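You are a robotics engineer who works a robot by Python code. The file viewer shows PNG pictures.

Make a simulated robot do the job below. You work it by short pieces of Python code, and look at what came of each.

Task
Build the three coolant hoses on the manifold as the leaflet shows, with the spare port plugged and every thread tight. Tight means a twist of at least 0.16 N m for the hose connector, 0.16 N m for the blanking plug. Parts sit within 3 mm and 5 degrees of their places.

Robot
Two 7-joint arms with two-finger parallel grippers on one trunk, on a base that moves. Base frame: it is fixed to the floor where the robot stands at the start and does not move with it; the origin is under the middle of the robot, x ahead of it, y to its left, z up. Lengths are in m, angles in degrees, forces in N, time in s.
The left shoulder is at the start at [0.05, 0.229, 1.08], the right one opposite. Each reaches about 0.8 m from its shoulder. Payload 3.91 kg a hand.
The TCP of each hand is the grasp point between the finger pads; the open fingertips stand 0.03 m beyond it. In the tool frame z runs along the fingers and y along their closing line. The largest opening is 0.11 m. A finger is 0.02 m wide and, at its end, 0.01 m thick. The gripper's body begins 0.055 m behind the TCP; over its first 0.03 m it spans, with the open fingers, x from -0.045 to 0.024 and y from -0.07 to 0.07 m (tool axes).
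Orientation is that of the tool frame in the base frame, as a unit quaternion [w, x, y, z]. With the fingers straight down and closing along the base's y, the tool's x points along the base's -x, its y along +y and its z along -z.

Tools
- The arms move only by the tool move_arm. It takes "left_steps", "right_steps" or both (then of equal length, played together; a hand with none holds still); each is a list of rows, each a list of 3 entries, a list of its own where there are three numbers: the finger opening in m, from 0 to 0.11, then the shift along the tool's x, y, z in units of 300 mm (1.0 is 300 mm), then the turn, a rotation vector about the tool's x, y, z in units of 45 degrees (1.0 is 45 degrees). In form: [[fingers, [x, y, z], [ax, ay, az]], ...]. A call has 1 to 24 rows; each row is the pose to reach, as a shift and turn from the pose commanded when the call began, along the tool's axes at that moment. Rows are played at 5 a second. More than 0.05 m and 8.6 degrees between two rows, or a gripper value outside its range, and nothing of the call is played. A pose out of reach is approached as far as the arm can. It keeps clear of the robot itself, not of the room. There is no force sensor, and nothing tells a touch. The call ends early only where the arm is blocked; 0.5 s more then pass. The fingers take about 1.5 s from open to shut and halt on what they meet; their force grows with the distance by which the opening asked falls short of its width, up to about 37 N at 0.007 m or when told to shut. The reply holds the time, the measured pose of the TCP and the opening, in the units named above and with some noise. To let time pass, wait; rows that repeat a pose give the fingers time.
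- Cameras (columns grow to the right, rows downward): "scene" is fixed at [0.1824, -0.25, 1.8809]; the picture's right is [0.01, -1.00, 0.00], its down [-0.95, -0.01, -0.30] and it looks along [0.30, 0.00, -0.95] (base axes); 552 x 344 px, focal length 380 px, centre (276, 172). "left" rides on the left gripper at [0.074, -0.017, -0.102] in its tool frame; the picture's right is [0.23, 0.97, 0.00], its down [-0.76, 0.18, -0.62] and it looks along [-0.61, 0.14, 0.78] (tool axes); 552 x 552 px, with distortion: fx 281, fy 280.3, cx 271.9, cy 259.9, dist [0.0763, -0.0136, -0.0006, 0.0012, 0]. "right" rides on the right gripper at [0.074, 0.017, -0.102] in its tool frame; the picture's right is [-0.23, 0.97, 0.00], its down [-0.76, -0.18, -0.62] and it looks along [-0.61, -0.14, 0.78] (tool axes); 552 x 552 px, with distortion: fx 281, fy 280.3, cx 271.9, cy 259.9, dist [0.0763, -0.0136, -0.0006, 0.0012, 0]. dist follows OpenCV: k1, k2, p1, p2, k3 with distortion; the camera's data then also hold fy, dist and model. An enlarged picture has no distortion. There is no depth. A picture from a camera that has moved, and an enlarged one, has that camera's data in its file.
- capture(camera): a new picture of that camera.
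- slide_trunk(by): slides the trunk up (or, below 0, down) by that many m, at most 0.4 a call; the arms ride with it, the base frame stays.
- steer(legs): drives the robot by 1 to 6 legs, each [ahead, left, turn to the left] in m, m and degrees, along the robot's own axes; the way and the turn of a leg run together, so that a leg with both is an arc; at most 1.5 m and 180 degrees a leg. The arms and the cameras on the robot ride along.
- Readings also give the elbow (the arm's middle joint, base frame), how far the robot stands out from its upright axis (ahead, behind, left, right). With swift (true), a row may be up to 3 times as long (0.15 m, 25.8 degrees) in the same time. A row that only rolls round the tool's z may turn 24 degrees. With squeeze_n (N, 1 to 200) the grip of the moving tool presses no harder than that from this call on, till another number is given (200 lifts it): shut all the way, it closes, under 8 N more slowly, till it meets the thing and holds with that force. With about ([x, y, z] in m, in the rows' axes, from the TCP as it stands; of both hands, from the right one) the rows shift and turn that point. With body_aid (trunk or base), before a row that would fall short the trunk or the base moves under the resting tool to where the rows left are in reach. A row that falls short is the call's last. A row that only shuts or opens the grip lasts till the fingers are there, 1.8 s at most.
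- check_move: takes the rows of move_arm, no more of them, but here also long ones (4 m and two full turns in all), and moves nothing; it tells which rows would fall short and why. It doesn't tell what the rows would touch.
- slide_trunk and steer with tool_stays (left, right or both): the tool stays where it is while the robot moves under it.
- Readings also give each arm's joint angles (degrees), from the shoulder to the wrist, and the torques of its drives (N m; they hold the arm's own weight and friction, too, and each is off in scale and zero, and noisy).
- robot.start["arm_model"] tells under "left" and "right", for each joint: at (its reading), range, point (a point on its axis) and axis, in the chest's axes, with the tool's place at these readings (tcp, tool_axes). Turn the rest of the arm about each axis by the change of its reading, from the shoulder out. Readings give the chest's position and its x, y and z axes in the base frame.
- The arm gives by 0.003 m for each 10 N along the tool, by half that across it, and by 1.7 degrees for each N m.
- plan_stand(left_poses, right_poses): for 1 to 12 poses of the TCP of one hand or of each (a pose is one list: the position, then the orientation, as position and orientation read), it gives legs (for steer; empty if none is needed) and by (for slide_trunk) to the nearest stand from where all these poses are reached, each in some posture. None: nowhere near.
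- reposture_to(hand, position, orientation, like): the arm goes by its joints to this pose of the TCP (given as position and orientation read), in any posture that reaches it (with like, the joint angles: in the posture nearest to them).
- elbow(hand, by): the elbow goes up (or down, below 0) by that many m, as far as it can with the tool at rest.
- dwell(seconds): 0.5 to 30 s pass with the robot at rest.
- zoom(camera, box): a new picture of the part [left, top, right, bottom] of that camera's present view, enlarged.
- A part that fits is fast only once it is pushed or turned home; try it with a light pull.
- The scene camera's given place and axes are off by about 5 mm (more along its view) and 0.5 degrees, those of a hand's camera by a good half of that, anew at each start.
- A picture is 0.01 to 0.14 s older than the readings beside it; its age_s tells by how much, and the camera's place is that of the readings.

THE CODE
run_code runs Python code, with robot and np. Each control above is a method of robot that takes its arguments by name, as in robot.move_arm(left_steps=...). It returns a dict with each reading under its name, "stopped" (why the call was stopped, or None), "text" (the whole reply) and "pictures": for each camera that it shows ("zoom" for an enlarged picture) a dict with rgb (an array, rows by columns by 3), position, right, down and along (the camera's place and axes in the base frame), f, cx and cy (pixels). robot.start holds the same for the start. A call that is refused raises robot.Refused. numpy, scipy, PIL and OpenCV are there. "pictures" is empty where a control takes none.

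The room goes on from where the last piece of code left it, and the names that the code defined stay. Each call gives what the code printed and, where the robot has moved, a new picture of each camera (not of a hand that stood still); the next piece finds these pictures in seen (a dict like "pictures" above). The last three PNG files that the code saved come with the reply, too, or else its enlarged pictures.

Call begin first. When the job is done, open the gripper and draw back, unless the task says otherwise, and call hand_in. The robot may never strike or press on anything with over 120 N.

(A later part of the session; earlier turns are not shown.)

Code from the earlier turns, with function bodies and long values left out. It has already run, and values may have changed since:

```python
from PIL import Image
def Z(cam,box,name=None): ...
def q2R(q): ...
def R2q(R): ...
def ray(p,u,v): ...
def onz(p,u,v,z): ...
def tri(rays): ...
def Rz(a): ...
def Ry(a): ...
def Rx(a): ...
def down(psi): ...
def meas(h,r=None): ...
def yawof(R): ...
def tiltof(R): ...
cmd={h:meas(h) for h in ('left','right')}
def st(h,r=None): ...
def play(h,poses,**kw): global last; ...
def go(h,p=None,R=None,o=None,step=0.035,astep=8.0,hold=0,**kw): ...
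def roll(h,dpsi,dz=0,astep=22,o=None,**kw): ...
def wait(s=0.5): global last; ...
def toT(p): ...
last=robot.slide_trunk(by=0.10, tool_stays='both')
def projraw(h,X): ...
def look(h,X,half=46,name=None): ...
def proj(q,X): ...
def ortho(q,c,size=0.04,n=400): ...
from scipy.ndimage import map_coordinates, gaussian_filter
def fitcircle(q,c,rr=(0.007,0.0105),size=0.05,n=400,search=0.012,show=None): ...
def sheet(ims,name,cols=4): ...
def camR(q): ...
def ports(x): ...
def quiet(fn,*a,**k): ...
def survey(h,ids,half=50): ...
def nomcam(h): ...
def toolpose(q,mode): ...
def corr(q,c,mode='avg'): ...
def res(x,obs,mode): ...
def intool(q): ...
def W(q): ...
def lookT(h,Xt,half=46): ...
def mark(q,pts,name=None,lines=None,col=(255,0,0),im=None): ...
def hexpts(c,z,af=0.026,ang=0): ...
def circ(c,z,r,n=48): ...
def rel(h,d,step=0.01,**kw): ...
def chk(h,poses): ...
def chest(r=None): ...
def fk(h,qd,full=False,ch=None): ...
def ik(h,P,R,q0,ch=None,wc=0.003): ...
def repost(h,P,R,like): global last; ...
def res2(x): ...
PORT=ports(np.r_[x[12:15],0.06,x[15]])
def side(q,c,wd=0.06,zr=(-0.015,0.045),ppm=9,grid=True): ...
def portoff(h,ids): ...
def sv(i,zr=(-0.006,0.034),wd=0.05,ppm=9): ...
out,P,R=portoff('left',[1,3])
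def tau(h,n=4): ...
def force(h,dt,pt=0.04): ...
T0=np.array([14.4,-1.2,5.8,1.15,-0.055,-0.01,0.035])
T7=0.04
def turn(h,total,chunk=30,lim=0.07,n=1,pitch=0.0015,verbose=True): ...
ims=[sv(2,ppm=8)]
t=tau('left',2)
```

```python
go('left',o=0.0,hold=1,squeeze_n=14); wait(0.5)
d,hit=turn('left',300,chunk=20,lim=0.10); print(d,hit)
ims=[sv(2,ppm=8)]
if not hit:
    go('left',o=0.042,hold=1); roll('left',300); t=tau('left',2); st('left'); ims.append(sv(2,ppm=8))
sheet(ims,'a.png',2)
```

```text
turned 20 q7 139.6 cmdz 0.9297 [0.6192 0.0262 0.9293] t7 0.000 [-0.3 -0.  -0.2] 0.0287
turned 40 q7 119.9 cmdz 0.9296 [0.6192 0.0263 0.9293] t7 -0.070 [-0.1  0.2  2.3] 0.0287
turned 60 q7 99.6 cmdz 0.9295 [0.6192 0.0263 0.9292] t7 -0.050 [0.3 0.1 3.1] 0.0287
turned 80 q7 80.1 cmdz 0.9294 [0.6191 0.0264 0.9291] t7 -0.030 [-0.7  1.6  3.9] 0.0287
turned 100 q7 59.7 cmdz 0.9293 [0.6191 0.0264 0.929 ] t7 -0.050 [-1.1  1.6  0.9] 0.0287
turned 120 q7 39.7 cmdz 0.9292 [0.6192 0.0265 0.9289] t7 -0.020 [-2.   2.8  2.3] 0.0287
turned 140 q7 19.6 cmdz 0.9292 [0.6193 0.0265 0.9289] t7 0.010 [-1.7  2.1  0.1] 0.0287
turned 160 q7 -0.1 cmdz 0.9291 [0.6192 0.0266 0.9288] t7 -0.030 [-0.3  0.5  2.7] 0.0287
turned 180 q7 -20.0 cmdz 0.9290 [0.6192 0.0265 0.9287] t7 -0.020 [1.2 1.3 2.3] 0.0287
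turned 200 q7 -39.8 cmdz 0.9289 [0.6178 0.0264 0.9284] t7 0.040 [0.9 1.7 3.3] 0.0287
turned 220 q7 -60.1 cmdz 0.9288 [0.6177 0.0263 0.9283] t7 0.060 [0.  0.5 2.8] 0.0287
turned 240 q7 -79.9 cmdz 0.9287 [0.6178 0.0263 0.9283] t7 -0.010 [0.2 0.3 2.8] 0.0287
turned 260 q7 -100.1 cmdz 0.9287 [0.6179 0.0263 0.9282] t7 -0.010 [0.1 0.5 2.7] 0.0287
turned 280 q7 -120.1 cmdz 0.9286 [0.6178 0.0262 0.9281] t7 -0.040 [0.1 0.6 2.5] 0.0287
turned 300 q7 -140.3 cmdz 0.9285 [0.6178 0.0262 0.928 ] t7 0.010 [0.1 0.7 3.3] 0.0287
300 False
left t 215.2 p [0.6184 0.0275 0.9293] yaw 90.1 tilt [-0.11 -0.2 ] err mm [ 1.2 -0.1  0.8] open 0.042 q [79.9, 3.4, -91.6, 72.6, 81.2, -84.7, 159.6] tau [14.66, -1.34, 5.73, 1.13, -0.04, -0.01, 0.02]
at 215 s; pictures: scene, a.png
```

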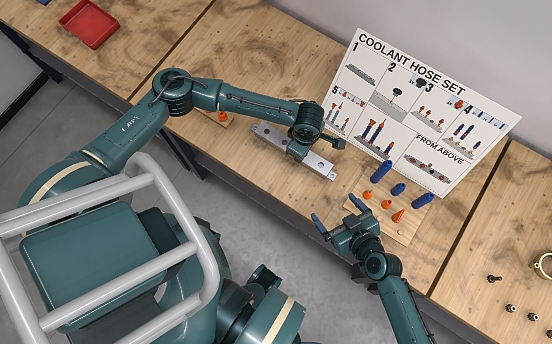

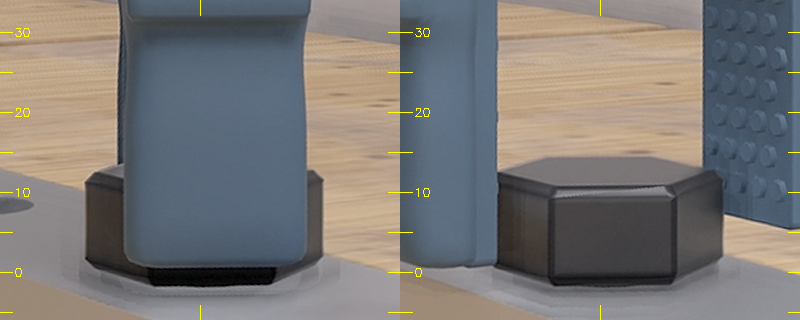

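```python
go('left',o=0.0,hold=1,squeeze_n=14); wait(0.5)
d,hit=turn('left',300,chunk=8,lim=0.12); print(d,hit)
ims=[sv(2,ppm=8)]
sheet(ims,'a.png',1)
```

```text
turned 8 q7 151.9 cmdz 0.9285 [0.6181 0.0275 0.9293] t7 0.010 [-0.2  0.1  0. ] 0.0289
turned 16 q7 143.6 cmdz 0.9284 [0.6182 0.0274 0.9293] t7 0.040 [-0.  -0.2 -0.3] 0.0289
turned 24 q7 135.7 cmdz 0.9284 [0.6182 0.0274 0.9292] t7 -0.070 [-1.7 -0.9 -0.3] 0.0289
turned 32 q7 127.9 cmdz 0.9284 [0.6181 0.0274 0.9292] t7 -0.010 [-0.2 -0.2 -0.1] 0.0289
turned 40 q7 119.8 cmdz 0.9283 [0.6182 0.0273 0.9292] t7 0.000 [-0.2 -0.1  0.3] 0.0289
turned 48 q7 111.8 cmdz 0.9283 [0.6182 0.0273 0.9292] t7 0.020 [-0.1 -0.1  0.1] 0.0289
turned 56 q7 103.8 cmdz 0.9283 [0.6182 0.0273 0.9291] t7 0.040 [-0.1 -0.1 -0. ] 0.0289
turned 64 q7 95.7 cmdz 0.9282 [0.6182 0.0273 0.9291] t7 0.010 [-0.1 -0.1 -0.1] 0.0289
turned 72 q7 87.9 cmdz 0.9282 [0.6182 0.0273 0.9291] t7 0.040 [-0.1 -0.1 -0.2] 0.0289
turned 80 q7 80.0 cmdz 0.9282 [0.6182 0.0273 0.929 ] t7 0.000 [-0.  -0.2  0.2] 0.0289
turned 88 q7 72.1 cmdz 0.9281 [0.6182 0.0273 0.929 ] t7 0.020 [-0.  -0.2  0.1] 0.0289
turned 96 q7 64.0 cmdz 0.9281 [0.6182 0.0273 0.929 ] t7 0.030 [-0.  -0.3 -0. ] 0.0289
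turned 104 q7 56.1 cmdz 0.9281 [0.6182 0.0272 0.9289] t7 0.020 [ 0.  -0.2 -0.2] 0.0289
turned 112 q7 48.0 cmdz 0.9280 [0.6182 0.0272 0.9289] t7 0.010 [-0.1  0.  -0. ] 0.0289
turned 120 q7 39.9 cmdz 0.9280 [0.6182 0.0272 0.9289] t7 0.000 [-0.2 -0.1 -0.3] 0.0289
turned 128 q7 32.1 cmdz 0.9280 [0.6196 0.0253 0.9283] t7 0.000 [ 0.  -0.2 -0. ] 0.0289
turned 136 q7 24.0 cmdz 0.9279 [0.6196 0.0253 0.9283] t7 0.010 [-0.  -0.2 -0.2] 0.0289
turned 144 q7 15.8 cmdz 0.9279 [0.6196 0.0254 0.9283] t7 0.010 [-2.1 -1.5 -0.3] 0.0289
turned 152 q7 7.9 cmdz 0.9279 [0.6196 0.0254 0.9282] t7 -0.050 [-2.  -1.7 -0.1] 0.0289
turned 160 q7 0.4 cmdz 0.9278 [0.6196 0.0253 0.9282] t7 -0.090 [-0.5 -0.7 -0.3] 0.0289
turned 168 q7 -7.7 cmdz 0.9278 [0.6196 0.0253 0.9282] t7 -0.160 [-2.2 -1.3 -0.1] 0.0289
168 True
at 242 s; pictures: scene, left, a.png
```

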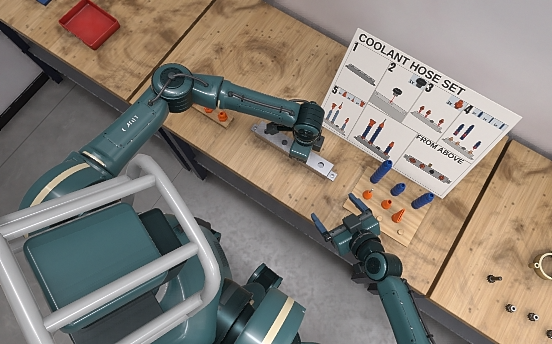

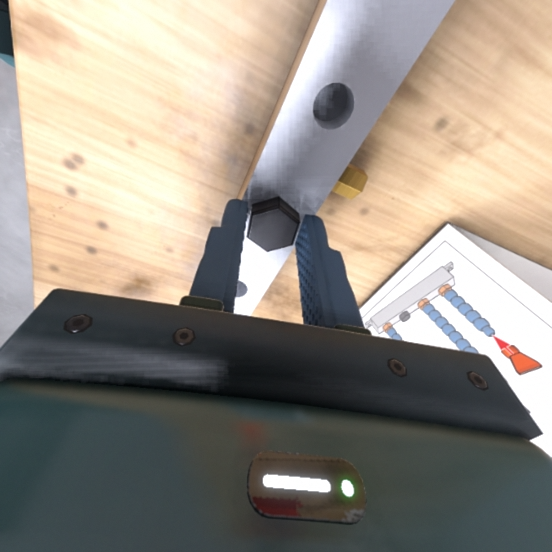

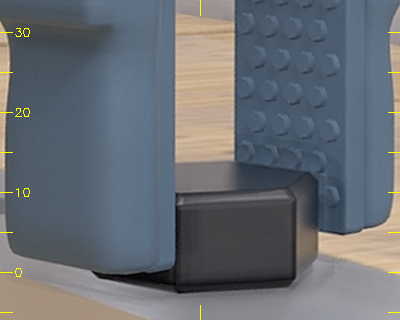

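```python
def hexang(h,z=0.0235,show=False):
    """angle of the held hex about the tool axis (deg, mod 60), from edge directions in a tool-frame plane"""
    q=intool(lookT(h,[0,0,z],48)); im=ortho(q,[0,0,z],0.036,360); g=gaussian_filter(im.astype(float),(1.5,1.5,0))
    yy,xx=np.mgrid[:360,:360]; rr=np.hypot(xx-179.5,yy-179.5); m=(rr>105)&(rr<155)&(np.abs(xx-179.5)<105)&(yy>180)
    S_=0
    for c in range(3):
        gy,gx=np.gradient(g[...,c]); S_+=(np.hypot(gx,gy)**2*np.exp(6j*np.arctan2(gy,gx)))[m].sum()
    return np.degrees(np.angle(S_))/6,im
a,im=hexang('left'); print(a); ims=[im]
t=tau('left',4); print(t[6]-T7)
go('left',o=0.0,hold=1,squeeze_n=22)
for k in range(8):
    roll('left',-4); t=tau('left',3); a,im=hexang('left'); print('yaw %.1f q7 %.1f t7 %.3f hex %.1f'%(yawof(meas('left')[1]),last['left_joint angles'][6],t[6]-T7,a),last['left_opening'])
    if t[6]-T7<-0.27: break
ims.append(im); sheet(ims,'a.png',2)
```

```text
0.8140952305291326
-0.15
yaw -81.8 q7 -11.6 t7 -0.240 hex 1.0 0.0286
yaw -85.2 q7 -15.1 t7 -0.283 hex 1.0 0.0286
at 248 s; pictures: scene, left, a.png
```

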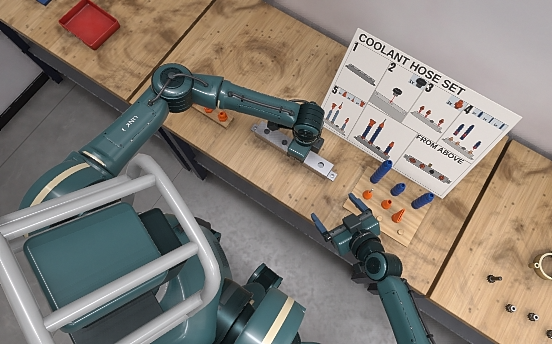

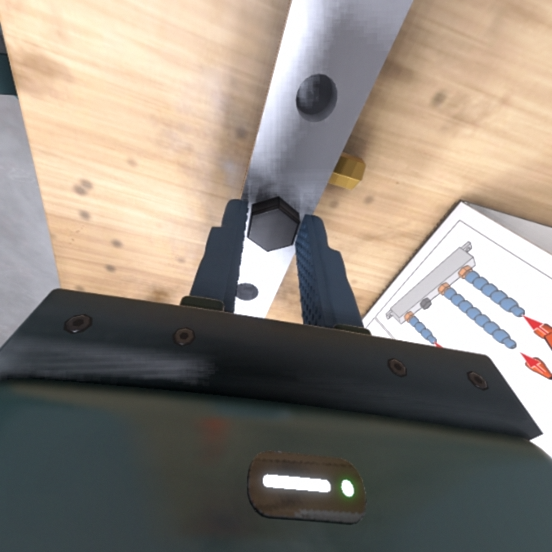

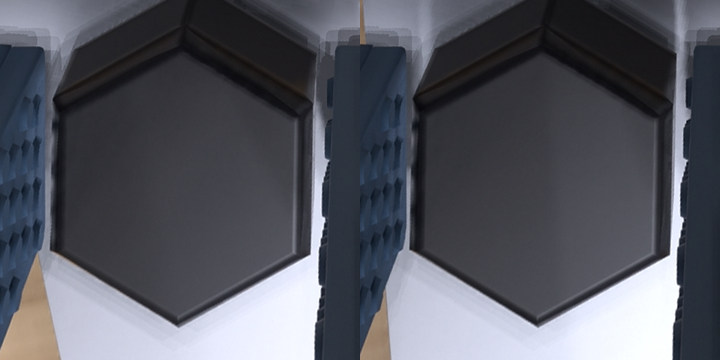

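```python
t=tau('left',4); print(t[6]-T7)
go('left',o=0.042,hold=1); t=tau('left',4); print('free',t[6]-T7); a,im=hexang('left'); print(a, yawof(meas('left')[1]))
rel('left',[0,0,0.06],step=0.02); ims=[sv(2,ppm=10)]; sheet(ims,'a.png',1)
roll('left',-yawof(cmd['left'][1]))
CONN=[np.array([0.585,0.381-0.05*i,0.891]) for i in range(3)]
go('left',[CONN[2][0]-0.001,CONN[2][1]+0.001,0.985],down(0),o=0.04); go('left',[CONN[2][0]-0.001,CONN[2][1]+0.001,0.945],step=0.015); wait(0.6); st('left')
def connoff(c,ztop=0.907):
    q=look('left',[c[0],c[1],ztop],46); qw=W(q); C,r,s,im=fitcircle(qw,np.array([c[0],c[1],ztop]),rr=(0.0035,0.0047),size=0.03,search=0.004)
    P,R=toolpose(q,'avg'); ax=P+R[:,2]*(ztop-0.02-P[2])/R[2,2]; print('conn',C,'r %.2f s %.2f'%(r*1000,s),'tool',P,'off mm',((C-ax)[:2]*1000).round(2)); return (C-ax)[:2],P,im
off,P,im=connoff(CONN[2]); Image.fromarray(im).save('b.png')
```

```text
-0.26
free -0.0075
1.6576667182936724 -85.91780305514263
left t 258.9 p [0.5855 0.2807 0.9449] yaw 0.1 tilt [ 0.03 -0.11] err mm [ 1.5 -1.3 -0.1] open 0.0397 q [79.1, 48.7, -88.1, 105.5, 81.4, -85.7, 56.8] tau [12.16, 1.15, 6.01, 1.04, -0.02, -0.05, 0.04] 
conn [0.5862 0.2806 0.907 ] r 4.38 s 0.79 tool [0.5857 0.2809 0.9446] off mm [ 0.49 -0.25]
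at 259 s; pictures: scene, left, a.png, b.png
```

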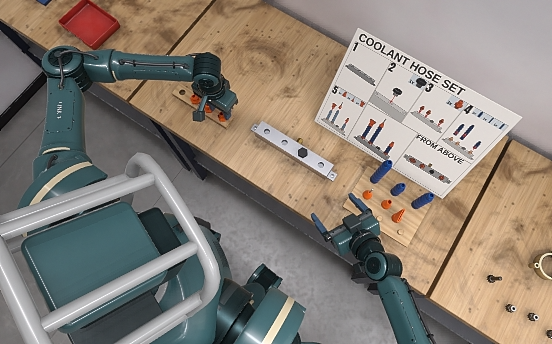

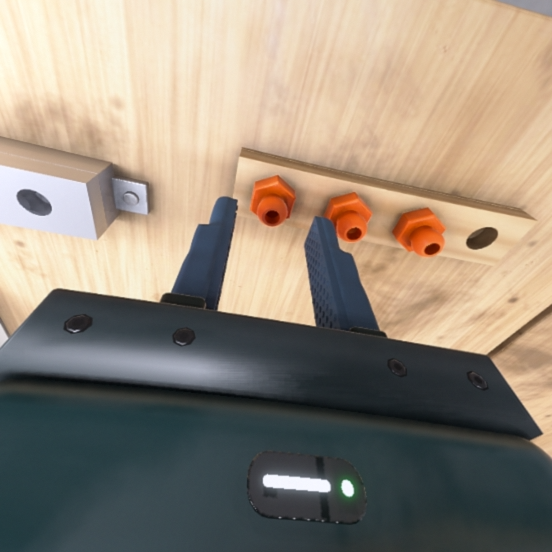

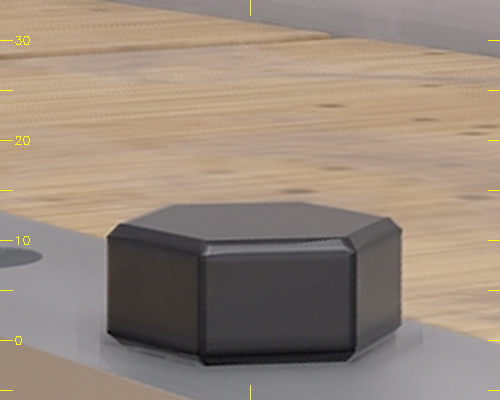

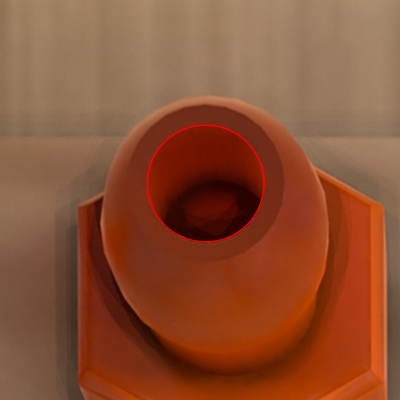

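```python
rel('left',[off[0]*0.5,off[1],0.9127-P[2]],step=0.008); wait(0.6); st('left')
off,P,im=connoff(CONN[2])
q=lookT('left',[0,0,0.022],55); qt=intool(q); zt=P[2]-0.891
m=mark(qt,[],None,[hexpts([0,0],zt+0.0005,0.0255),hexpts([0,0],P[2]-0.8803,0.0255),circ([0,0],P[2]-0.907,0.0044)],col=(0,255,0))
Image.fromarray(m).save('a.png')
```

```text
left t 260.7 p [0.585  0.2798 0.9139] yaw 0.1 tilt [ 0.03 -0.11] err mm [ 0.8 -2.   0.8] open 0.0397 q [75.8, 48.0, -89.4, 103.9, 78.3, -82.5, 56.4] tau [11.92, 1.2, 5.97, 1.36, -0.03, -0.04, 0.04] 
conn [0.586  0.2803 0.907 ] r 4.39 s 0.75 tool [0.5854 0.2805 0.9136] off mm [ 0.52 -0.24]
at 261 s; pictures: scene, left, a.png
```

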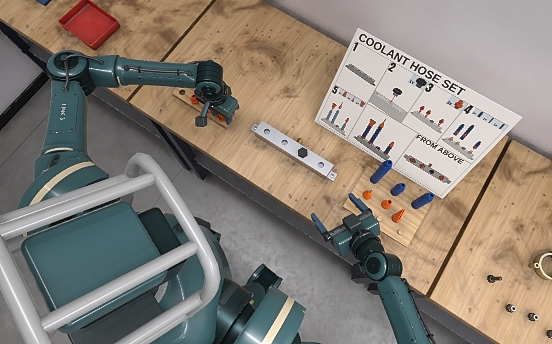

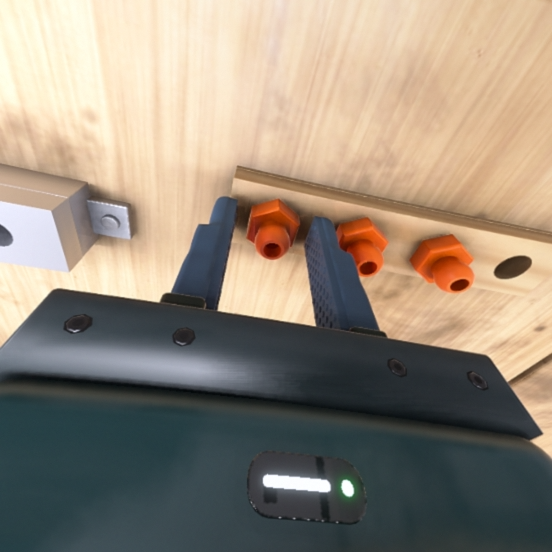

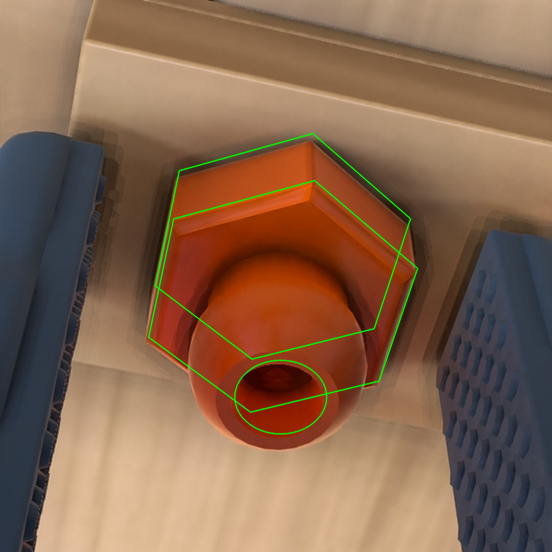

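```python
def est(h):
    q=lookT(h,[0,0,0.02],46); P,R=toolpose(q,'avg'); return P,R
def pickconn():
    go('left',o=0.0,hold=1,squeeze_n=24); wait(0.6); st('left')
    rel('left',[0,0,0.02],step=0.004); rel('left',[0,0,0.045],step=0.02); wait(0.4)
def hover(i,gap=0.004,tipz=0.0445):
    go('left',[PORT[i][0]-0.0015,PORT[i][1]+0.0014,0.985],down(0)); roll('left',90)
    go('left',[PORT[i][0]-0.0015,PORT[i][1]+0.0014,PORT[i][2]+tipz+gap+0.001],step=0.01); wait(0.6); st('left')
    P,R=est('left'); tip=P+R[:,2]*tipz-PORT[i]; print('tip',(tip*1000).round(2)); return tip
rel('left',[0.0003,-0.0002,-0.0003]); pickconn()
q=lookT('left',[0,0,0.022],55); qt=intool(q)
m=mark(qt,[],'b.png',[hexpts([0,0],0.0225,0.0255),hexpts([0,0],0.0328,0.0255),circ([0,0],0.006,0.0044)],col=(0,255,0))
tip=hover(0)
out,P,R=portoff('left',[1]); print('tip',P+R@np.array([0,0,0.0445])-PORT[0]-np.mean([o[0] for o in out],0))
Image.fromarray(sv(0,zr=(-0.006,0.046),ppm=10)).save('a.png')
```

```text
left t 262.7 p [0.5852 0.2794 0.9139] yaw 0.1 tilt [ 0.03 -0.11] err mm [ 0.7 -2.1  1.1] open 0.0285 q [75.7, 47.9, -89.4, 103.8, 78.3, -82.5, 56.4] tau [12.08, 1.16, 5.97, 1.3, -0.04, -0.03, 0.05] 
Traceback (most recent call last):
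  File "code45", line 11, in <module>
    rel('left',[0.0003,-0.0002,-0.0003]); pickconn()
                                          ~~~~~~~~^^
  File "code45", line 6, in pickconn
    rel('left',[0,0,0.02],step=0.004); rel('left',[0,0,0.045],step=0.02); wait(0.4)
                                                                          ~~~~^^^^^
  File "code9", line 56, in wait
    last=robot.dwell(seconds=s); return last
Refused: 0.4 is not a number from 0.5 to 30
at 265 s; pictures: scene, left
```

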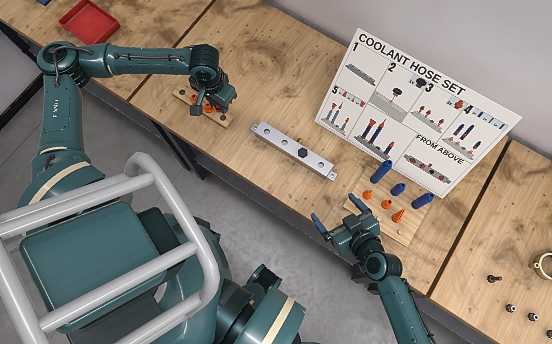

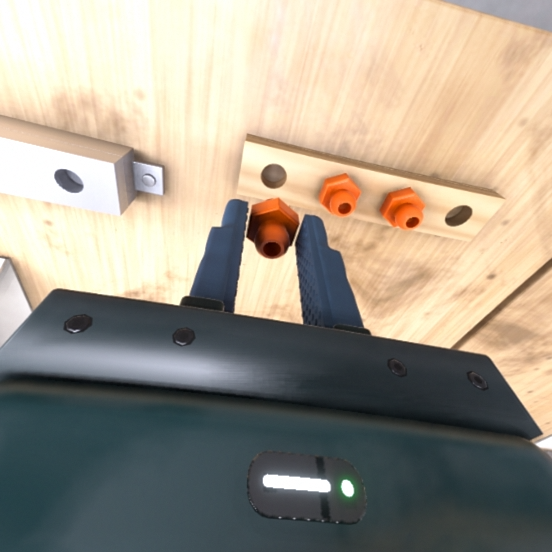

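```python
def pickconn():
    go('left',o=0.0,hold=1,squeeze_n=24); wait(0.6); st('left')
    rel('left',[0,0,0.02],step=0.004); rel('left',[0,0,0.045],step=0.02); wait(0.5)
wait(0.5)
q=lookT('left',[0,0,0.022],55); qt=intool(q)
m=mark(qt,[],'b.png',[hexpts([0,0],0.0225,0.0255),hexpts([0,0],0.0328,0.0255),circ([0,0],0.006,0.0044)],col=(0,255,0))
tip=hover(0)
out,P,R=portoff('left',[1]); print('tip',P+R@np.array([0,0,0.0445])-PORT[0]-np.mean([o[0] for o in out],0))
Image.fromarray(sv(0,zr=(-0.006,0.046),ppm=10)).save('a.png')
```

```text
left t 270.1 p [0.619  0.1456 0.9443] yaw 90.0 tilt [-0.05 -0.1 ] err mm [ 2.  -2.4  0.5] open 0.0285 q [78.8, 24.2, -86.5, 89.9, 79.8, -88.8, 155.1] tau [14.38, -0.67, 6.37, 1.23, -0.05, -0.02, 0.02] 
tip [ 0.63 -0.16  5.42]
port 1 seen-err mm [ 0.19 -0.12  0.  ] r 8.67 s 0.97 tool [0.6189 0.1466 0.9442]
tip [ 0.0004 -0.      0.0054]
at 270 s; pictures: scene, left, b.png, a.png
```

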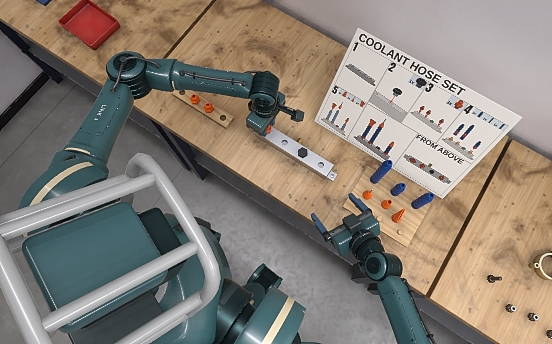

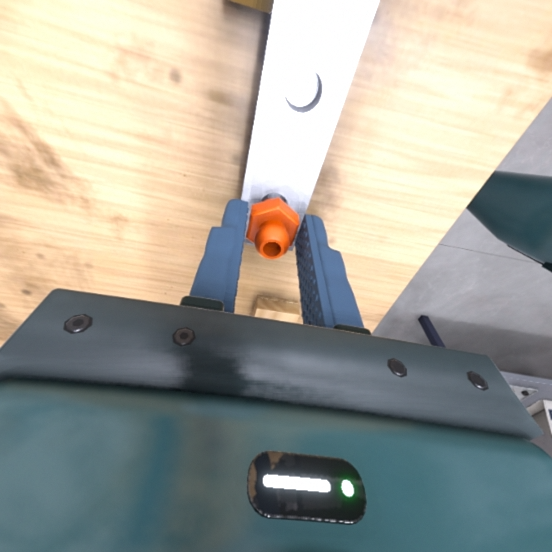

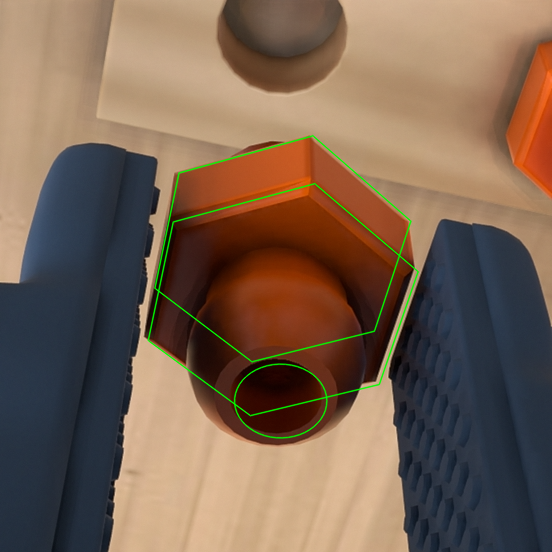

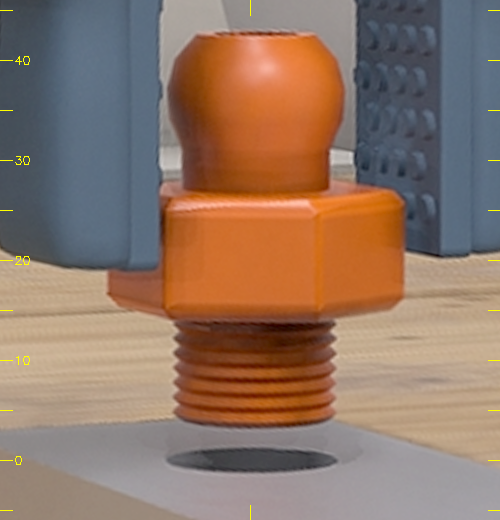

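```python
def lower(h,first,nmax,flim=4.0,stepz=0.001):
    global T0
    rel(h,[0,0,-0.001]); T0=tau(h,3); print('T0',T0)
    rel(h,[0,0,-first],step=0.0015); 
    for k in range(nmax):
        t=tau(h,2); F=force(h,t-T0); print('cmd',cmd[h][0],meas(h)[0],F.round(1))
        if F[2]>flim: return True
        rel(h,[0,0,-stepz])
    return False
rel('left',[-0.00035,0.0001,0])
print(lower('left',0.004,12,stepz=0.0012))
Image.fromarray(sv(0,zr=(-0.006,0.04),ppm=10)).save('a.png')
```

```text
T0 [14.     -0.3133  6.2033  1.21   -0.0467 -0.0033  0.0467]
cmd [0.6167 0.1481 0.9388] [0.6184 0.1469 0.9402] [ 0.2 -0.4  0.8]
cmd [0.6167 0.1481 0.9376] [0.618  0.1462 0.9384] [-0.2 -1.4  2. ]
cmd [0.6167 0.1481 0.9364] [0.6179 0.1454 0.9369] [-0.1 -3.1  0.8]
cmd [0.6167 0.1481 0.9352] [0.6195 0.1464 0.9358] [-0.  -3.2  0.6]
cmd [0.6167 0.1481 0.934 ] [0.617  0.1454 0.9346] [ 0.3 -3.9 -0.6]
cmd [0.6167 0.1481 0.9328] [0.617  0.1454 0.9346] [-0.2 -2.9  2.1]
cmd [0.6167 0.1481 0.9316] [0.617  0.1454 0.9346] [-0.6 -2.6  4. ]
True
at 283 s; pictures: scene, left, a.png
```

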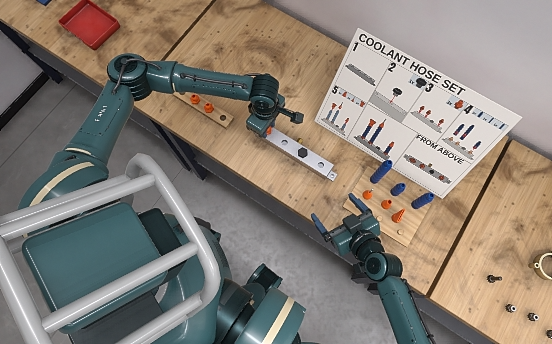

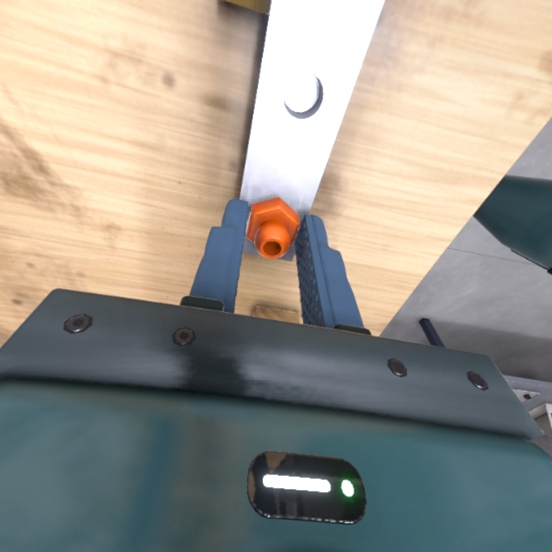

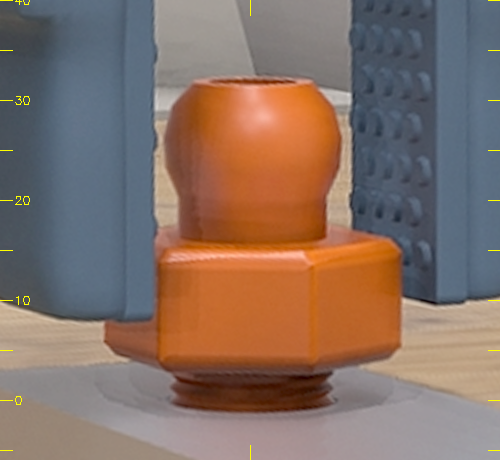

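```python
rel('left',[0,-0.0005,0])
d,hit=turn('left',300,chunk=50,lim=0.12); print(d,hit)
ims=[sv(0,zr=(-0.006,0.036),ppm=8)]
if not hit:
    rel('left',[0,0,0.0012]); go('left',o=0.042,hold=1); roll('left',300); T0=tau('left',2); st('left'); ims.append(sv(0,zr=(-0.006,0.036),ppm=8))
sheet(ims,'a.png',2)
```

```text
turned 50 q7 105.3 cmdz 0.9314 [0.6179 0.1466 0.934 ] t7 0.000 [-1.5 -1.4  3.2] 0.0285
turned 100 q7 55.5 cmdz 0.9312 [0.6173 0.147  0.9331] t7 -0.030 [-1.9 -0.9  4.9] 0.0285
turned 150 q7 5.4 cmdz 0.9310 [0.618  0.1463 0.934 ] t7 -0.020 [-4.4  2.4  5.5] 0.0285
turned 200 q7 -44.3 cmdz 0.9308 [0.619  0.147  0.9325] t7 -0.020 [-1.8  1.1  5.3] 0.0285
turned 250 q7 -94.2 cmdz 0.9306 [0.6182 0.1462 0.9321] t7 -0.040 [ 0.8 -0.2  4.9] 0.0285
turned 300 q7 -144.1 cmdz 0.9304 [0.6185 0.1459 0.9321] t7 -0.050 [ 0.3 -2.1  4.8] 0.0285
300 False
left t 299.5 p [0.6186 0.1457 0.9312] yaw 89.8 tilt [0. 0.] err mm [ 2.  -1.9 -0.4] open 0.0416 q [77.4, 24.0, -87.1, 89.3, 78.4, -87.5, 154.7] tau [14.04, -0.22, 6.11, 1.35, -0.05, -0.01, 0.03]
at 299 s; pictures: scene, left, a.png
```

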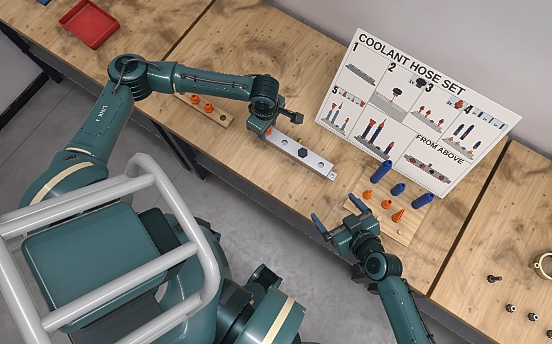

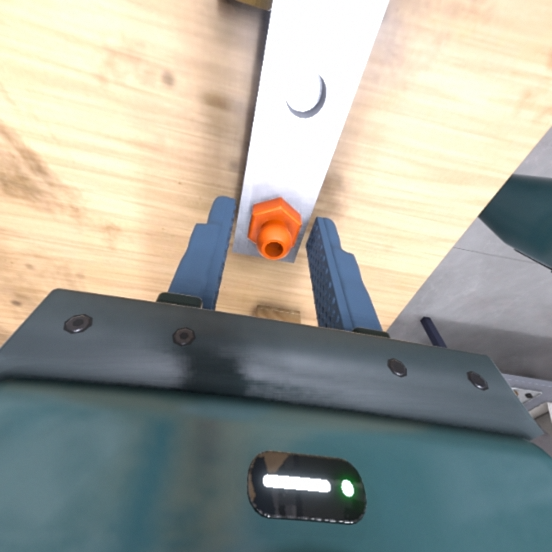

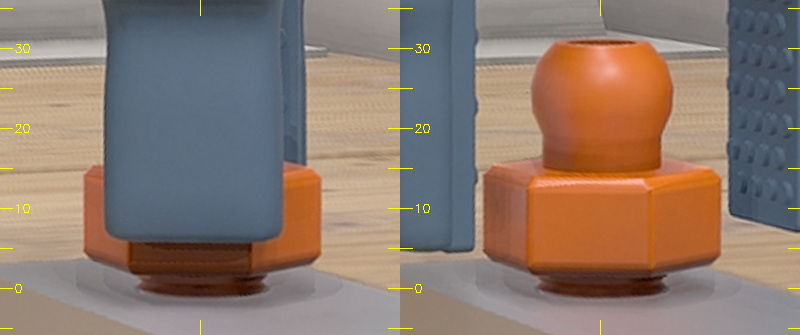

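```python
def stroke(chunk,lim=0.12,sq=16,verbose=True):
    global T0
    go('left',o=0.0,hold=1,squeeze_n=sq); wait(0.5)
    d,hit=turn('left',300,chunk=chunk,lim=lim,verbose=verbose); print('stroke',d,hit)
    if not hit:
        go('left',o=0.042,hold=1); roll('left',300); T0=tau('left',2)
    return hit
ims=[]
for ch in (50,25):
    hit=stroke(ch); ims.append(sv(0,zr=(-0.006,0.036),ppm=8))
    if hit: break
sheet(ims,'a.png',2)
```

```text
turned 50 q7 105.2 cmdz 0.9314 [0.6179 0.1459 0.931 ] t7 0.000 [-1.7 -1.2 -2.6] 0.0289
turned 100 q7 55.3 cmdz 0.9312 [0.6179 0.1459 0.9309] t7 0.050 [-0.6 -0.4 -5.5] 0.0289
turned 150 q7 5.8 cmdz 0.9309 [0.618  0.1465 0.9311] t7 0.050 [-0.8 -0.6 -5.7] 0.0289
turned 200 q7 -44.4 cmdz 0.9307 [0.6181 0.1465 0.9309] t7 -0.040 [-2.6  2.  -5. ] 0.0289
turned 250 q7 -94.0 cmdz 0.9305 [0.6181 0.1464 0.9308] t7 0.040 [ 1.7  1.1 -5.1] 0.0289
turned 300 q7 -144.1 cmdz 0.9303 [0.6181 0.1464 0.9306] t7 0.030 [-0.9 -1.2 -5.5] 0.0289
stroke 300 False
turned 25 q7 129.8 cmdz 0.9302 [0.6182 0.1465 0.9311] t7 -0.010 [-2.1 -1.3 -0.1] 0.0287
turned 50 q7 105.2 cmdz 0.9301 [0.6181 0.1465 0.931 ] t7 0.030 [ 0.   0.  -0.3] 0.0287
turned 75 q7 80.4 cmdz 0.9300 [0.6181 0.1464 0.9309] t7 0.070 [ 0.1 -0.3 -0.3] 0.0287
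turned 100 q7 55.5 cmdz 0.9299 [0.618  0.1464 0.9308] t7 -0.030 [ 2.1  1.2 -0.4] 0.0287
turned 125 q7 30.7 cmdz 0.9298 [0.618  0.1464 0.9307] t7 0.070 [-0. -0. -0.] 0.0287
turned 150 q7 5.5 cmdz 0.9297 [0.618  0.1464 0.9306] t7 0.040 [-0.4 -0.6 -5.8] 0.0287
turned 175 q7 -19.4 cmdz 0.9296 [0.6182 0.146  0.9282] t7 0.060 [-0.8 -0.3 -3.4] 0.0287
turned 200 q7 -44.4 cmdz 0.9295 [0.6183 0.1459 0.9281] t7 0.020 [-0.6 -0.2 -3.3] 0.0287
turned 225 q7 -69.1 cmdz 0.9294 [0.6182 0.146  0.928 ] t7 0.040 [-0.6 -0.2 -3.1] 0.0287
turned 250 q7 -94.3 cmdz 0.9293 [0.6182 0.146  0.9279] t7 0.060 [-0.6 -0.6 -3.1] 0.0287
turned 275 q7 -119.3 cmdz 0.9292 [0.6182 0.146  0.9279] t7 0.060 [-0.8 -0.7 -3.2] 0.0287
turned 300 q7 -144.6 cmdz 0.9291 [0.6183 0.146  0.9278] t7 -0.030 [-2.8 -1.1 -2.9] 0.0287
stroke 300 False
at 343 s; pictures: scene, a.png
```

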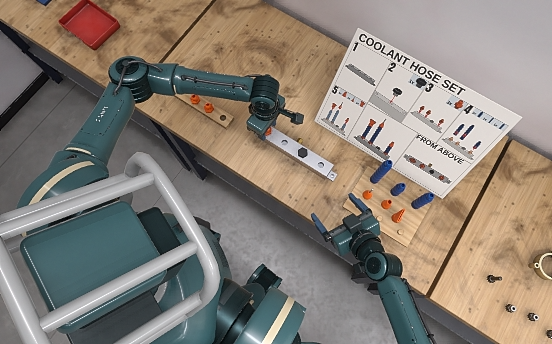

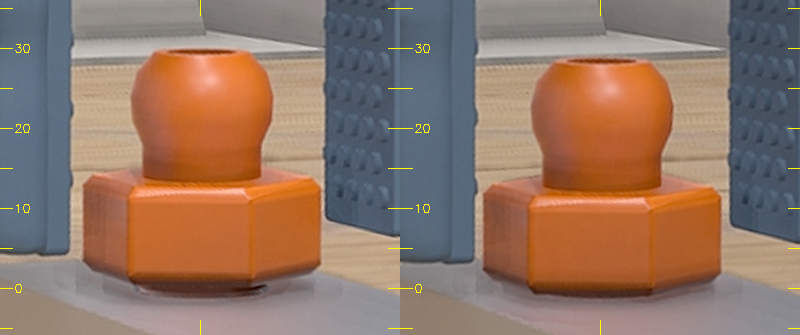

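```python
def finish(target=-0.27):
    go('left',o=0.0,hold=1,squeeze_n=24); wait(0.5)
    a0,_=hexang('left',0.024); log=[]
    for k in range(60):
        if last['left_joint angles'][6]<-160: print('out of travel'); return False
        s=8 if not log or log[-1][1]>-0.12 else 4
        roll('left',-s,dz=-0.0015*s/360); t=tau('left',2)[6]-T7; log.append((round(float(yawof(cmd['left'][1]))),round(float(t),3)))
        if t<target: break
    a1,_=hexang('left',0.024); print(log); print('hex in hand',a0,a1,'hold',tau('left',4)[6]-T7,last['left_opening'])
    return log[-1][1]<target
print(finish())
Image.fromarray(sv(0,zr=(-0.006,0.036),ppm=10)).save('a.png')
```

```text
[(82, -0.045), (74, -0.055), (66, -0.03), (58, -0.04), (50, -0.045), (42, -0.05), (34, -0.045), (26, -0.04), (18, -0.035), (10, -0.04), (2, -0.025), (-6, -0.045), (-14, -0.025), (-22, 0.005), (-30, -0.025), (-38, -0.05), (-46, -0.04), (-54, -0.04), (-62, -0.035), (-70, -0.105), (-78, -0.175), (-82, -0.255), (-86, -0.295)]
hex in hand 3.1017778783538166 13.785367572835911 hold -0.26749999999999996 0.0285
True
at 382 s; pictures: scene, left, a.png
```

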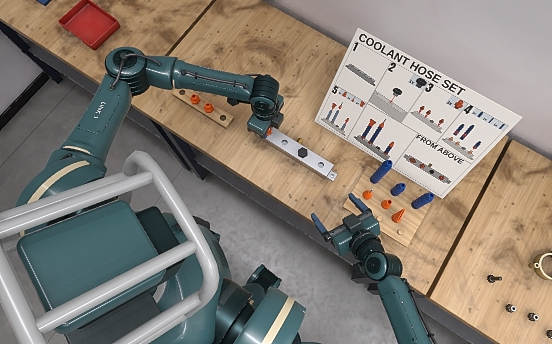

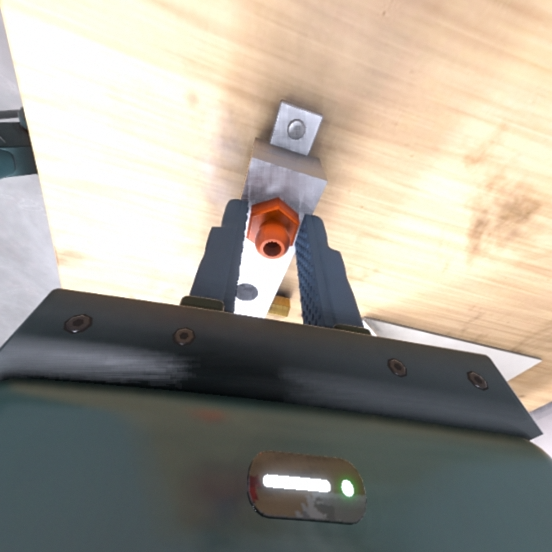

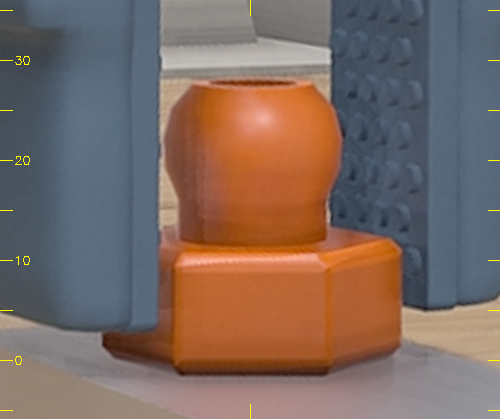

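```python
def letgo():
    go('left',o=0.042,hold=1); print('free',tau('left',3)[6]-T7); rel('left',[0,0,0.06],step=0.02); roll('left',-yawof(cmd['left'][1]))
def overconn(c):
    go('left',[c[0]-0.0005,c[1]+0.001,0.99],down(0),o=0.04); go('left',[c[0]-0.0005,c[1]+0.001,0.945],step=0.015); wait(0.6)
    off,P,im=connoff(c)
    assert np.abs(off).max()<0.003
    rel('left',[off[0]-0.0002,off[1],0.9130-P[2]],step=0.008); wait(0.6); st('left')
    off,P,im=connoff(c)
    q=lookT('left',[0,0,0.022],55); qt=intool(q)
    m=mark(qt,[],'a.png',[hexpts([0,0],P[2]-0.8905,0.0255),hexpts([0,0],P[2]-0.8803,0.0255),circ([0,0],P[2]-0.907,0.0044)],col=(0,255,0))
    return off,P
letgo(); off,P=overconn(CONN[1])
```

```text
free -0.003333333333333334
conn [0.5867 0.3319 0.907 ] r 4.43 s 0.87 tool [0.5874 0.3317 0.9472] off mm [-0.81  0.2 ]
left t 392.3 p [0.5834 0.3303 0.9095] yaw 0.0 tilt [ 0.14 -0.08] err mm [-0.1 -1.9 -1.3] open 0.0403 q [76.6, 54.7, -92.0, 103.6, 79.2, -79.2, 49.8] tau [11.72, 1.43, 6.03, 1.03, -0.02, -0.06, 0.04] 
conn [0.5841 0.3309 0.907 ] r 4.35 s 0.82 tool [0.5836 0.3305 0.91  ] off mm [0.47 0.35]
at 392 s; pictures: scene, left, a.png
```

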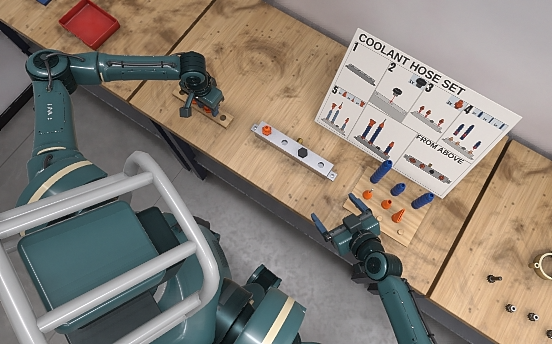

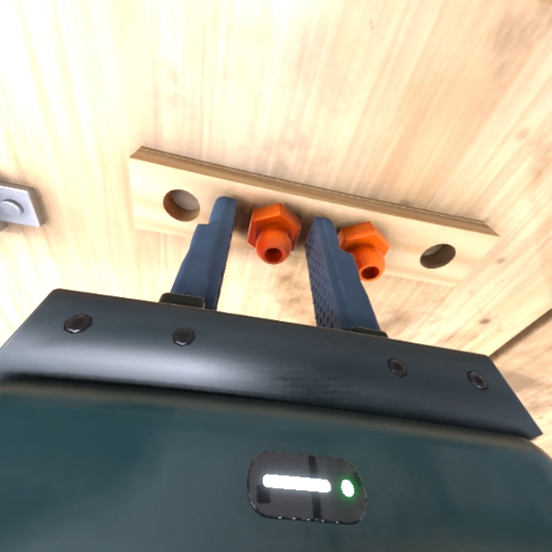

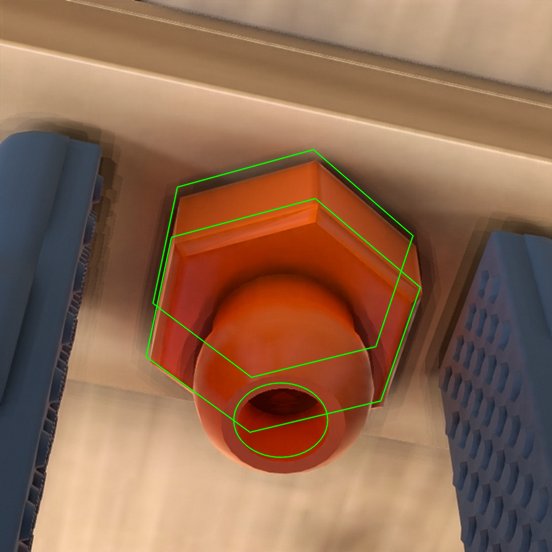

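```python
print(cmd['left'][0])
rel('left',[0.0008,0.0002,0.0025]); wait(0.6); st('left')
off,P,im=connoff(CONN[1])
def connpic(name):
    q=lookT('left',[0,0,0.022],55); qt=intool(q)
    mark(qt,[],name,[hexpts([0,0],0.0225,0.0255),hexpts([0,0],0.0328,0.0255),circ([0,0],0.006,0.0044)],col=(0,255,0))
connpic('a.png')
```

```text
[0.5835 0.3322 0.9108]
left t 393.4 p [0.5864 0.331  0.9125] yaw 0.1 tilt [ 0.03 -0.11] err mm [ 2.1 -1.4 -0.8] open 0.0403 q [76.8, 54.7, -91.8, 103.3, 79.5, -79.4, 49.4] tau [11.25, 1.07, 5.89, 1.29, -0.04, -0.02, 0.04] 
conn [0.5866 0.3309 0.907 ] r 4.42 s 0.88 tool [0.5866 0.3315 0.9136] off mm [-0.11 -0.58]
at 393 s; pictures: scene, a.png
```

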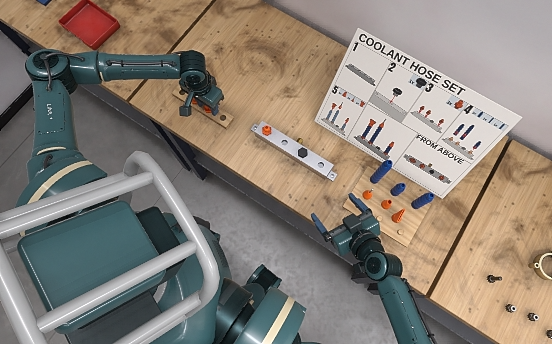

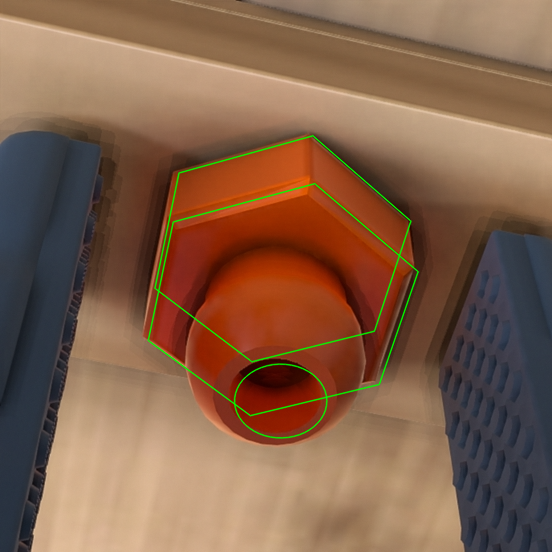

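```python
rel('left',[0,-0.0004,0]); pickconn(); connpic('b.png')
tip=hover(1)
Image.fromarray(sv(1,zr=(-0.006,0.046),ppm=10)).save('a.png')
```

```text
left t 395.5 p [0.5864 0.331  0.9124] yaw 0.1 tilt [ 0.03 -0.11] err mm [ 2.1 -1.  -0.9] open 0.0285 q [76.8, 54.7, -91.8, 103.3, 79.5, -79.4, 49.4] tau [11.34, 1.12, 5.99, 1.11, -0.01, -0.03, 0.05] 
left t 404.1 p [0.6186 0.0875 0.9455] yaw 89.7 tilt [ 0.05 -0.16] err mm [ 1.6 -0.4  1.7] open 0.0285 q [80.4, 14.4, -89.8, 83.0, 81.1, -86.6, 158.2] tau [14.68, -0.29, 6.16, 1.21, -0.01, -0.01, 0.03] 
tip [-0.2   1.53  6.46]
at 404 s; pictures: scene, left, b.png, a.png
```

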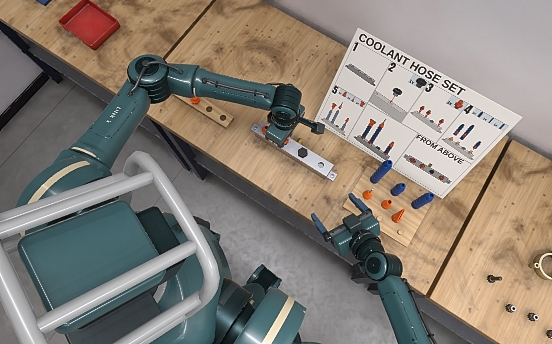

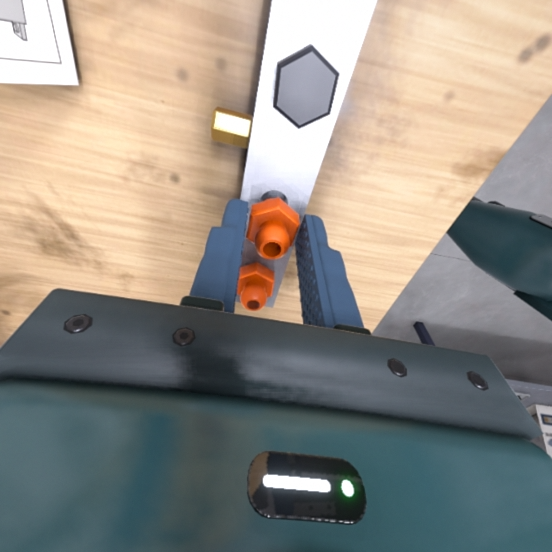

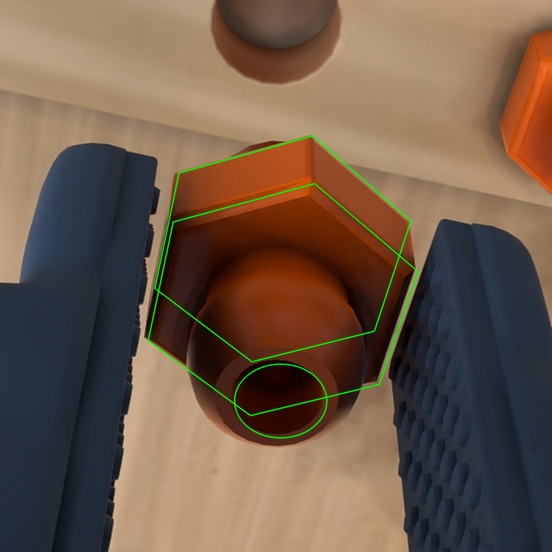

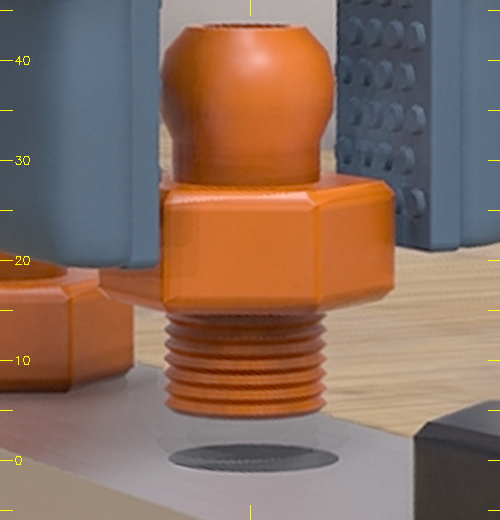

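```python
rel('left',[0.0002,-0.0012,-0.0015]); wait(0.5); P,R=est('left'); print((P+R[:,2]*0.0445-PORT[1])*1000); ims=[sv(1,zr=(-0.006,0.046),ppm=8)]
print(lower('left',0.004,10,stepz=0.0012))
ims.append(sv(1,zr=(-0.006,0.046),ppm=8)); sheet(ims,'a.png',2)
```

```text
[-0.3858 -0.3869  5.0044]
T0 [14.4233 -0.9133  6.1567  1.11   -0.0533 -0.0067  0.05  ]
cmd [0.6172 0.0868 0.9373] [0.6189 0.0863 0.9389] [ 0.  -0.1 -0. ]
cmd [0.6172 0.0868 0.9361] [0.6194 0.0867 0.9383] [-0.1 -0.3  0. ]
cmd [0.6172 0.0868 0.9349] [0.6186 0.0861 0.9357] [-0.   0.   0.1]
cmd [0.6172 0.0868 0.9337] [0.6188 0.0859 0.9355] [-0.6 -0.5  0. ]
cmd [0.6172 0.0868 0.9325] [0.6182 0.0857 0.9352] [-0.2 -0.1 -0.2]
cmd [0.6172 0.0868 0.9313] [0.6176 0.086  0.9331] [-2.  -0.9  0.2]
cmd [0.6172 0.0868 0.9301] [0.6176 0.086  0.9331] [-2.6 -0.4  4.1]
True
at 418 s; pictures: scene, left, a.png
```

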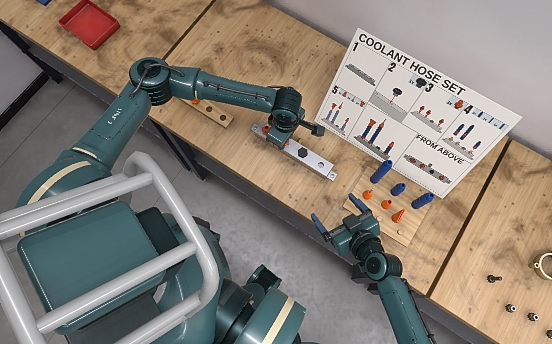

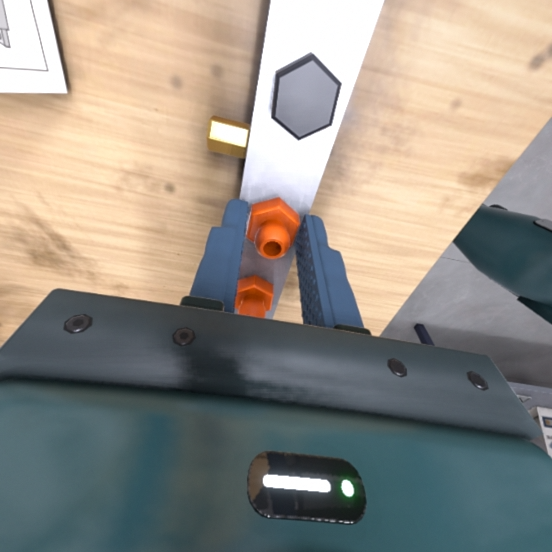

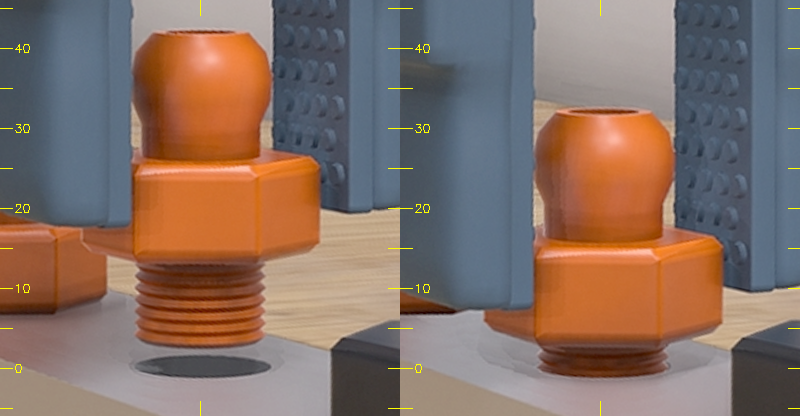

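```python
def firststroke(i):
    global T0
    d,hit=turn('left',300,chunk=50,lim=0.13); print(d,hit)
    if not hit:
        rel('left',[0,0,0.0012]); go('left',o=0.042,hold=1); roll('left',300); T0=tau('left',2); st('left')
    return hit
hit=firststroke(1); ims=[sv(1,zr=(-0.006,0.036),ppm=8)]
for ch in (50,30):
    if hit: break
    hit=stroke(ch,lim=0.13,verbose=False); ims.append(sv(1,zr=(-0.006,0.036),ppm=8))
sheet(ims,'a.png',3)
```

```text
turned 50 q7 108.4 cmdz 0.9299 [0.6168 0.0853 0.9344] t7 -0.030 [-3.9  1.1  4.4] 0.0285
turned 100 q7 58.5 cmdz 0.9297 [0.6179 0.0872 0.9328] t7 -0.050 [-5.7  2.8  4.6] 0.0285
turned 150 q7 9.2 cmdz 0.9295 [0.6176 0.0873 0.9333] t7 -0.030 [-3.8  3.6  5.2] 0.0285
turned 200 q7 -40.8 cmdz 0.9293 [0.6191 0.0875 0.9322] t7 -0.060 [-0.7  1.8  3.9] 0.0285
turned 250 q7 -90.7 cmdz 0.9291 [0.6192 0.0866 0.932 ] t7 -0.030 [-1.2  1.6  4.3] 0.0285
turned 300 q7 -140.4 cmdz 0.9289 [0.6191 0.0859 0.9318] t7 -0.010 [-0.2  0.2  4.2] 0.0285
300 False
left t 433.6 p [0.619  0.0865 0.9311] yaw 89.9 tilt [ 0.26 -0.01] err mm [ 1.7 -0.3  1. ] open 0.0429 q [80.5, 14.0, -91.0, 82.6, 81.1, -85.5, 158.6] tau [14.48, -0.57, 6.12, 1.11, -0.04, 0.0, 0.04] 
stroke 300 False
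stroke 300 False
at 472 s; pictures: scene, left, a.png
```

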